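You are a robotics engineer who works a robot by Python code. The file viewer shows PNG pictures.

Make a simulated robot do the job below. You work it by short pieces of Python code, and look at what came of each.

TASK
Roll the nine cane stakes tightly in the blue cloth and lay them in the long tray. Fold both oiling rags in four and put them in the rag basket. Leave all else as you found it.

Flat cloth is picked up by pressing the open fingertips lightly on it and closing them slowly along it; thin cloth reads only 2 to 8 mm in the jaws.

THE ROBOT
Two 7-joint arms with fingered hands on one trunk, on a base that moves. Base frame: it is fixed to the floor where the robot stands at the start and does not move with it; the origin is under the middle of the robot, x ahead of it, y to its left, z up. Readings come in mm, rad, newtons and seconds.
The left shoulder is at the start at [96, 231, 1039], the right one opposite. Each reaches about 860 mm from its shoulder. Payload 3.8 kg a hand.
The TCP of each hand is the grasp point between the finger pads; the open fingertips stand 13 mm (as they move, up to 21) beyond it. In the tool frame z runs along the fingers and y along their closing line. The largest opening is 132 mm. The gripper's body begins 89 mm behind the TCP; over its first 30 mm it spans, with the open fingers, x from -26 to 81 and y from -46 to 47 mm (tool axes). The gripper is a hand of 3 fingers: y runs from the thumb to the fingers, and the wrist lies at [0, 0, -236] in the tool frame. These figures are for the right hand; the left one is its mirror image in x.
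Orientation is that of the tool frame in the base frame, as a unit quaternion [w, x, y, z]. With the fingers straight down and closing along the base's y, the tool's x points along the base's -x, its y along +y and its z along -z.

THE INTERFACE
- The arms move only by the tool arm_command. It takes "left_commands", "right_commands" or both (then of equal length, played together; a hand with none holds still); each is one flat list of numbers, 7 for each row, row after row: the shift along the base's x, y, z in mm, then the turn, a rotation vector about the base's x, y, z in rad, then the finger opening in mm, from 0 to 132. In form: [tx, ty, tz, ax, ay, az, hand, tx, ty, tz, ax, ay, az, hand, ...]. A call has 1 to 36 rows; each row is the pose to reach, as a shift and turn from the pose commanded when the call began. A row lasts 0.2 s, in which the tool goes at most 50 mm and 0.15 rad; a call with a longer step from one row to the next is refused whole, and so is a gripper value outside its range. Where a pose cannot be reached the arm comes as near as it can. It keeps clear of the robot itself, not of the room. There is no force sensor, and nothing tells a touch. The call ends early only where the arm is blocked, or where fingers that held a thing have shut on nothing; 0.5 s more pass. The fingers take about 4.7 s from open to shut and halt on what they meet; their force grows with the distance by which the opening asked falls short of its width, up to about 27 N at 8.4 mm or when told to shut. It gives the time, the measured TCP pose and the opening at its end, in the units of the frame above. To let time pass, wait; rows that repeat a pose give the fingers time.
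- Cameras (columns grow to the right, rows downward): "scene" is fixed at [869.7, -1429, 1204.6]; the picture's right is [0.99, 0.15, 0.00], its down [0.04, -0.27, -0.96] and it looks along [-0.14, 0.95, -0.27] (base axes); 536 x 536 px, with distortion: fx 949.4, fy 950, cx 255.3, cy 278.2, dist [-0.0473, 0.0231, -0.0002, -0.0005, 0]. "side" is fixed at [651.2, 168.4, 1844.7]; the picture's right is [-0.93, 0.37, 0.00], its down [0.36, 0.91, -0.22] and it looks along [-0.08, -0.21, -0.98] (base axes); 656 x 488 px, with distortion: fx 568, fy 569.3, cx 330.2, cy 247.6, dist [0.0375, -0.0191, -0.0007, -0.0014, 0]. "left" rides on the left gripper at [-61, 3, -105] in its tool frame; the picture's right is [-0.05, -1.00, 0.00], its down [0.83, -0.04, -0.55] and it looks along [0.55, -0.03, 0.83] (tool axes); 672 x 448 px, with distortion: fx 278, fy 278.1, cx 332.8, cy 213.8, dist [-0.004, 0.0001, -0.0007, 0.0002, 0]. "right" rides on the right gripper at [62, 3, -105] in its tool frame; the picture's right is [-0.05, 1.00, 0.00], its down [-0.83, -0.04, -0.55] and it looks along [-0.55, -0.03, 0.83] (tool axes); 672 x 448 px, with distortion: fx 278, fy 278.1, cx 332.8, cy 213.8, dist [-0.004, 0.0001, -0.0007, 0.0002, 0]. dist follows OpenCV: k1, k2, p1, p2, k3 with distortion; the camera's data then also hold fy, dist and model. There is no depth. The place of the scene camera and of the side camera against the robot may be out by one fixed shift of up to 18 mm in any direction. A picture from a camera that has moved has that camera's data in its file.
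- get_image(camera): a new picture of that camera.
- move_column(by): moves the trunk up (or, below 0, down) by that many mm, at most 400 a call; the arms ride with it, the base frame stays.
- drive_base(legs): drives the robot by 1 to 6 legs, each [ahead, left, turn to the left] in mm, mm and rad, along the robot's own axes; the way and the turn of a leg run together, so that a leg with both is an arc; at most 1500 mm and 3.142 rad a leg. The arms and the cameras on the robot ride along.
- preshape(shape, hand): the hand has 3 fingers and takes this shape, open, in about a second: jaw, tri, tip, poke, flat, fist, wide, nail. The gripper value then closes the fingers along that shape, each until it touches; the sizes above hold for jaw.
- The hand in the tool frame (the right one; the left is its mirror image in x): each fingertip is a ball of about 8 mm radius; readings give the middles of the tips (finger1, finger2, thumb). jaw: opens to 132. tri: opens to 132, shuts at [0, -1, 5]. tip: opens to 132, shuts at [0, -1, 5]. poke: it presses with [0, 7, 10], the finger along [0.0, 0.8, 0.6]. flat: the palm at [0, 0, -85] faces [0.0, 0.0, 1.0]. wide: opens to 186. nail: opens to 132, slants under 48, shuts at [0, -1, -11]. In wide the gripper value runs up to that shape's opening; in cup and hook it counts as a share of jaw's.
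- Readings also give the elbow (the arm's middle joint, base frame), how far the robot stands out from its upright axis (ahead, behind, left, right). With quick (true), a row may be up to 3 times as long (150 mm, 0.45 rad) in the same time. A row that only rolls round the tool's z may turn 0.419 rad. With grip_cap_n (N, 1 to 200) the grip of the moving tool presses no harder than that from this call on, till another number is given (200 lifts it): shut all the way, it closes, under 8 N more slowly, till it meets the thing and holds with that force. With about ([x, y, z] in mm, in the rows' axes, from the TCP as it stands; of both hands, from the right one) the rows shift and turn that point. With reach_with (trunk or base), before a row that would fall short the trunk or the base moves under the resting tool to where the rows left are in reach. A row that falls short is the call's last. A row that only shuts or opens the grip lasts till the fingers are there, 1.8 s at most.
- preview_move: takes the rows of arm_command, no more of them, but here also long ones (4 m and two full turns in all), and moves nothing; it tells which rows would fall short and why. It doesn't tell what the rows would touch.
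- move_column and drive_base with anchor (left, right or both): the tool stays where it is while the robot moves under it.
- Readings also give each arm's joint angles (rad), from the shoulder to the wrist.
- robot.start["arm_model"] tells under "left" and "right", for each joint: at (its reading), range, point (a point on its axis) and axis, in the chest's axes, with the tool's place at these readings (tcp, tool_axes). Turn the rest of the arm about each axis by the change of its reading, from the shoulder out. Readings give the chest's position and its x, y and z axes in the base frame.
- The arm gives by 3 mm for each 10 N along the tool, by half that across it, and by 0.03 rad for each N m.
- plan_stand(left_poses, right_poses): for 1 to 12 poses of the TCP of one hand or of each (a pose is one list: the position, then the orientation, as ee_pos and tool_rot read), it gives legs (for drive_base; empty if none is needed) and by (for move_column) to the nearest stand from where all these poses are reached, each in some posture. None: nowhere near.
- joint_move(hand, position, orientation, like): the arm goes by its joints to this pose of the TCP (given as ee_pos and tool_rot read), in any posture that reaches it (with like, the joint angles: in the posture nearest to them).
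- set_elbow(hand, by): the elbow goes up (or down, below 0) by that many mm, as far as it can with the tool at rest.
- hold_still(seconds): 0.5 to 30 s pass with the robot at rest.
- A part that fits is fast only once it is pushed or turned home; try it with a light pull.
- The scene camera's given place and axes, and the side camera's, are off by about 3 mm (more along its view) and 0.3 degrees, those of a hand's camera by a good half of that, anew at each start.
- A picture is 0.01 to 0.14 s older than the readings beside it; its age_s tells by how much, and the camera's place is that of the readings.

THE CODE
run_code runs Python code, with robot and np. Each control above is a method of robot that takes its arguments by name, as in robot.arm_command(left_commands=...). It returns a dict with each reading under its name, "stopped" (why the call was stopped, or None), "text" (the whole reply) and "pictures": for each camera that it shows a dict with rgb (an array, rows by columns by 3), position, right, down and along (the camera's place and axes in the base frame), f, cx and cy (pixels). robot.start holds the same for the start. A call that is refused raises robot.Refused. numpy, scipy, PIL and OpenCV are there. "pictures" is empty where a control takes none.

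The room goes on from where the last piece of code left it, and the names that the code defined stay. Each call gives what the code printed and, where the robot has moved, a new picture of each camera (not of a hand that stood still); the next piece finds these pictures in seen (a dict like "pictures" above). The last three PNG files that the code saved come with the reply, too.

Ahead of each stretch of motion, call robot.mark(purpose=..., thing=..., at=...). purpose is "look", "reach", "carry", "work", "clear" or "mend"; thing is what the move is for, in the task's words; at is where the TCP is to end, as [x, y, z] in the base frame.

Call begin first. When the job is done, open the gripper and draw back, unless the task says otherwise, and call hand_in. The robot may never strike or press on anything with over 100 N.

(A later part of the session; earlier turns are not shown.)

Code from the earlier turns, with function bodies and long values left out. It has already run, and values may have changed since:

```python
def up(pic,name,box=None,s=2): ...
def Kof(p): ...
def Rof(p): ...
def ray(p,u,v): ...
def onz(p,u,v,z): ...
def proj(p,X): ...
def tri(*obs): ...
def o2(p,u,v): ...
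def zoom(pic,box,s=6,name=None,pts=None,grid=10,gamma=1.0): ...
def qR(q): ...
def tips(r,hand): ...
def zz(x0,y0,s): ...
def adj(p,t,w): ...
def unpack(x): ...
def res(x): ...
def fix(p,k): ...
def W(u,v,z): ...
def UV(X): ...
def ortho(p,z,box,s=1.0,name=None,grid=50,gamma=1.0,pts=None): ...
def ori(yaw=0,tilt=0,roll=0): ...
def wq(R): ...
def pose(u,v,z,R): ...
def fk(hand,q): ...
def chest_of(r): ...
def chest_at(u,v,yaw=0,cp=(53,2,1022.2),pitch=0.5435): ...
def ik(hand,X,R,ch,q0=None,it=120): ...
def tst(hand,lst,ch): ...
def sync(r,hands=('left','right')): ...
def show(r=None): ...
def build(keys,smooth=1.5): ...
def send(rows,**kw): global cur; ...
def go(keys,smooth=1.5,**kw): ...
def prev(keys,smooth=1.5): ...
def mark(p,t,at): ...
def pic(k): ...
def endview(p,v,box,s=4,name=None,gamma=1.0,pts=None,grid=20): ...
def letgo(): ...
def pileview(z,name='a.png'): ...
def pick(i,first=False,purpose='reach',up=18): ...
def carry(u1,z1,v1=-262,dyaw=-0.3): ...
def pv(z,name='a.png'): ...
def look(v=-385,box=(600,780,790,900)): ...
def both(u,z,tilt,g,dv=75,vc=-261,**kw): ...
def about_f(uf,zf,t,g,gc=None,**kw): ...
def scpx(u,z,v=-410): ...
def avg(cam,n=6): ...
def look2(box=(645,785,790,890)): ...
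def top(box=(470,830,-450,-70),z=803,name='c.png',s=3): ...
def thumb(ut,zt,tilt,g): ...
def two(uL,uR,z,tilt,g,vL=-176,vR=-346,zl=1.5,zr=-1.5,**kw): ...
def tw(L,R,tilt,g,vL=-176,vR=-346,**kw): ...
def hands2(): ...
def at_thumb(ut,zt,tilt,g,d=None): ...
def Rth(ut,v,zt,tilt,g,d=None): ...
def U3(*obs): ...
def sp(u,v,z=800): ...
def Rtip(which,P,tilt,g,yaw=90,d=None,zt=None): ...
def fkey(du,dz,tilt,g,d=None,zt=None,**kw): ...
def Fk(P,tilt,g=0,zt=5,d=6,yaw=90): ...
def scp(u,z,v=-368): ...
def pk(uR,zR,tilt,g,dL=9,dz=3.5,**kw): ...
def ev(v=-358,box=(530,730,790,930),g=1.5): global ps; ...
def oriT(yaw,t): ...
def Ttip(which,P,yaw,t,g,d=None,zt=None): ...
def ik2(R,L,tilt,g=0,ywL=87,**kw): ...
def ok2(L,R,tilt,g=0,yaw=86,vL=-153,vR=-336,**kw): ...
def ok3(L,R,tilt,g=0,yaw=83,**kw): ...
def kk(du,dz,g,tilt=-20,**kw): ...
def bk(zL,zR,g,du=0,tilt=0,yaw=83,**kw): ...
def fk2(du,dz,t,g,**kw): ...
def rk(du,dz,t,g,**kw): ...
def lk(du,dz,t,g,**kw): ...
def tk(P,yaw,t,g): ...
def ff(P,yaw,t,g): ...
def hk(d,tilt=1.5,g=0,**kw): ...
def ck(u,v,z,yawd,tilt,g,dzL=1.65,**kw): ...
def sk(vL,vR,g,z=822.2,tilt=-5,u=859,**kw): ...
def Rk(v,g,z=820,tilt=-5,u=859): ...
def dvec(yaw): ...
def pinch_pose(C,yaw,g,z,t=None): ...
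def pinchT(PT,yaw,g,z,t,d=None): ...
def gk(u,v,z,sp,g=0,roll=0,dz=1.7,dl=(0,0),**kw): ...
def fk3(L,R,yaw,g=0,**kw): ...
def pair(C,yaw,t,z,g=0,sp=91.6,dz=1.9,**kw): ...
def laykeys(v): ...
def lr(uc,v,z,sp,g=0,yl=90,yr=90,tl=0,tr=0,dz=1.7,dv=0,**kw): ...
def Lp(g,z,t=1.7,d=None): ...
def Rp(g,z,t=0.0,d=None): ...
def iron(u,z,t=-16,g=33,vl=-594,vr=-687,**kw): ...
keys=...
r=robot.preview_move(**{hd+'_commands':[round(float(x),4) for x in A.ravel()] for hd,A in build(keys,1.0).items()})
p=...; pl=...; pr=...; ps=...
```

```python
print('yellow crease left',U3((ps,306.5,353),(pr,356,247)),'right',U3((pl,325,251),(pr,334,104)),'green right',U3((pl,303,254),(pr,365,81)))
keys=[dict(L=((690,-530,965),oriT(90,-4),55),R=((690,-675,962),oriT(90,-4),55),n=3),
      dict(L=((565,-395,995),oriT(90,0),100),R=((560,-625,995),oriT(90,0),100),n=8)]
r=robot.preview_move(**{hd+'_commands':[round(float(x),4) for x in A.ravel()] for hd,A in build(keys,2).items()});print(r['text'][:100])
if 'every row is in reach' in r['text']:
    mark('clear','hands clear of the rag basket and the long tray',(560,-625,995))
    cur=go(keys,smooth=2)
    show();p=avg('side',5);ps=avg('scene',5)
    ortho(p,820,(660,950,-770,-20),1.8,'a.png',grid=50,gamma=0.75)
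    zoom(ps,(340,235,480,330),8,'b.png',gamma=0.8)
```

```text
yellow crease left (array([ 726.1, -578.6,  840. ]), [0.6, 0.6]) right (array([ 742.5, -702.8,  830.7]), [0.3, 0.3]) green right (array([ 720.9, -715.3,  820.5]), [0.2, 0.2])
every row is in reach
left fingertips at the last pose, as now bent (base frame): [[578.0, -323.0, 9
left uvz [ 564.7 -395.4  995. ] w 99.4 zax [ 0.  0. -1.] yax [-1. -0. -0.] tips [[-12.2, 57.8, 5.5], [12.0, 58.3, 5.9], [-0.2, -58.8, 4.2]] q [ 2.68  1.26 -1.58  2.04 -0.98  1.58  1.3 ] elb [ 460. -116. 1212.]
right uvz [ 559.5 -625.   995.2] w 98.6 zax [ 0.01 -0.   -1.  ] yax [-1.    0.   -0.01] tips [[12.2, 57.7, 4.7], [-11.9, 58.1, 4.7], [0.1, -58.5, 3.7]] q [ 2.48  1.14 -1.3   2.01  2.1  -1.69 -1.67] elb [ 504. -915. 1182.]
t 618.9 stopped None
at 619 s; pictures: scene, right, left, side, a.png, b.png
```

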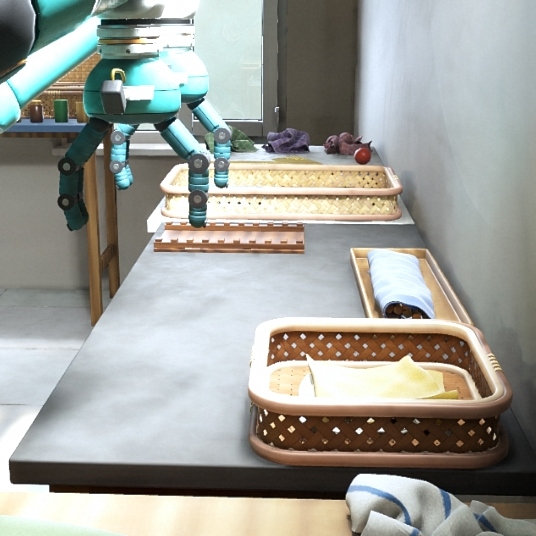

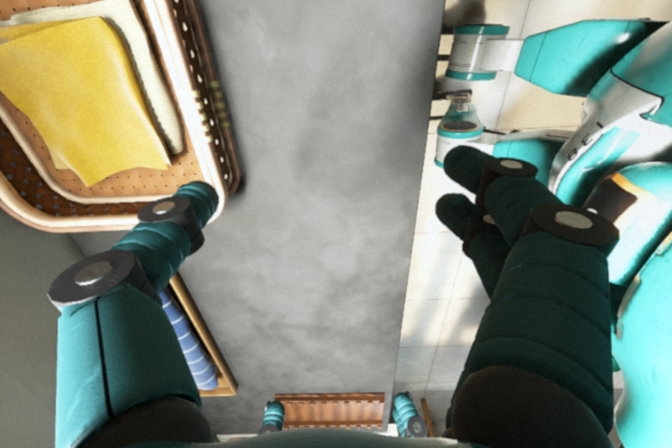

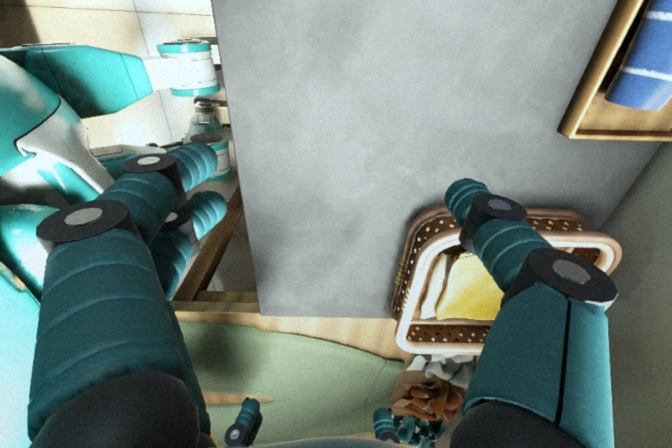

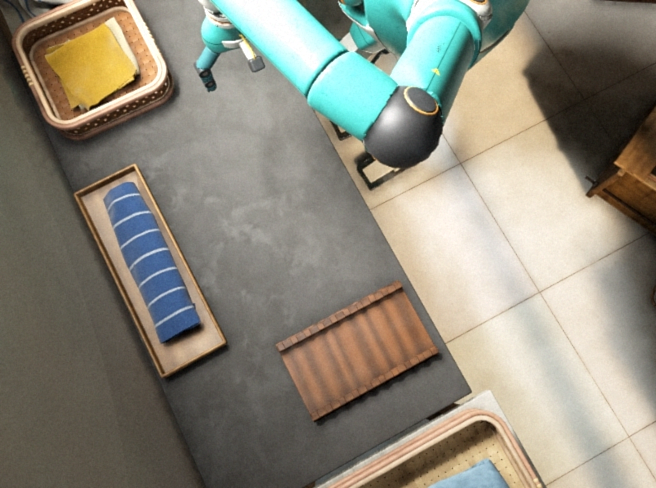

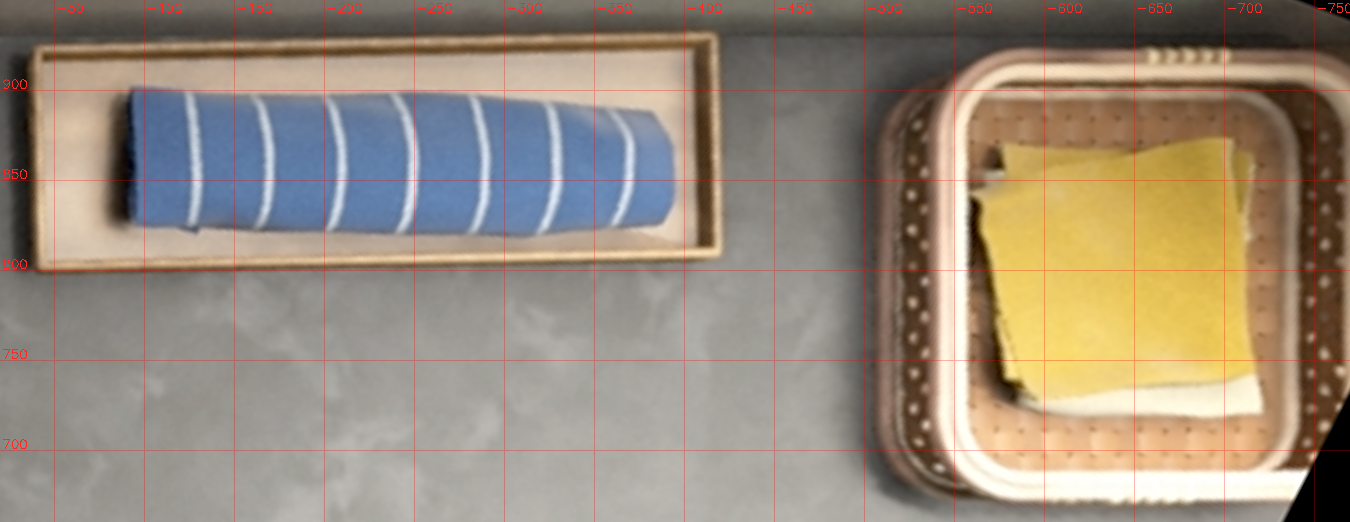

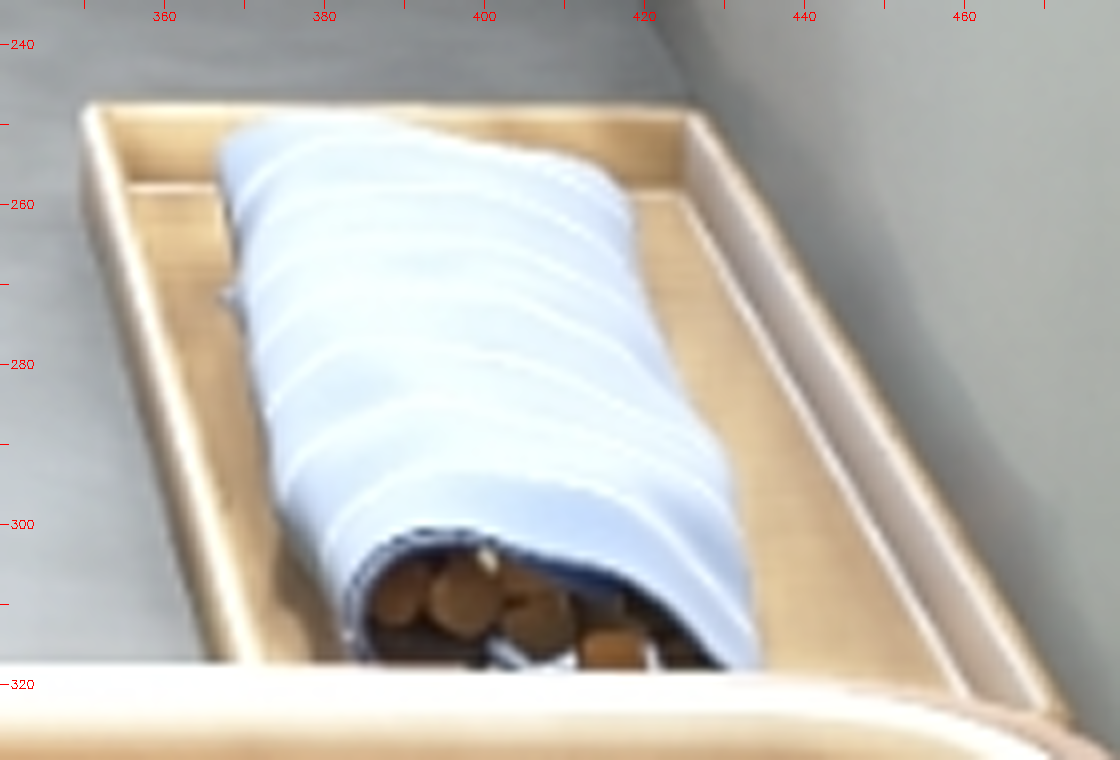

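Request:
hand_in()

```text
Handed in.
```

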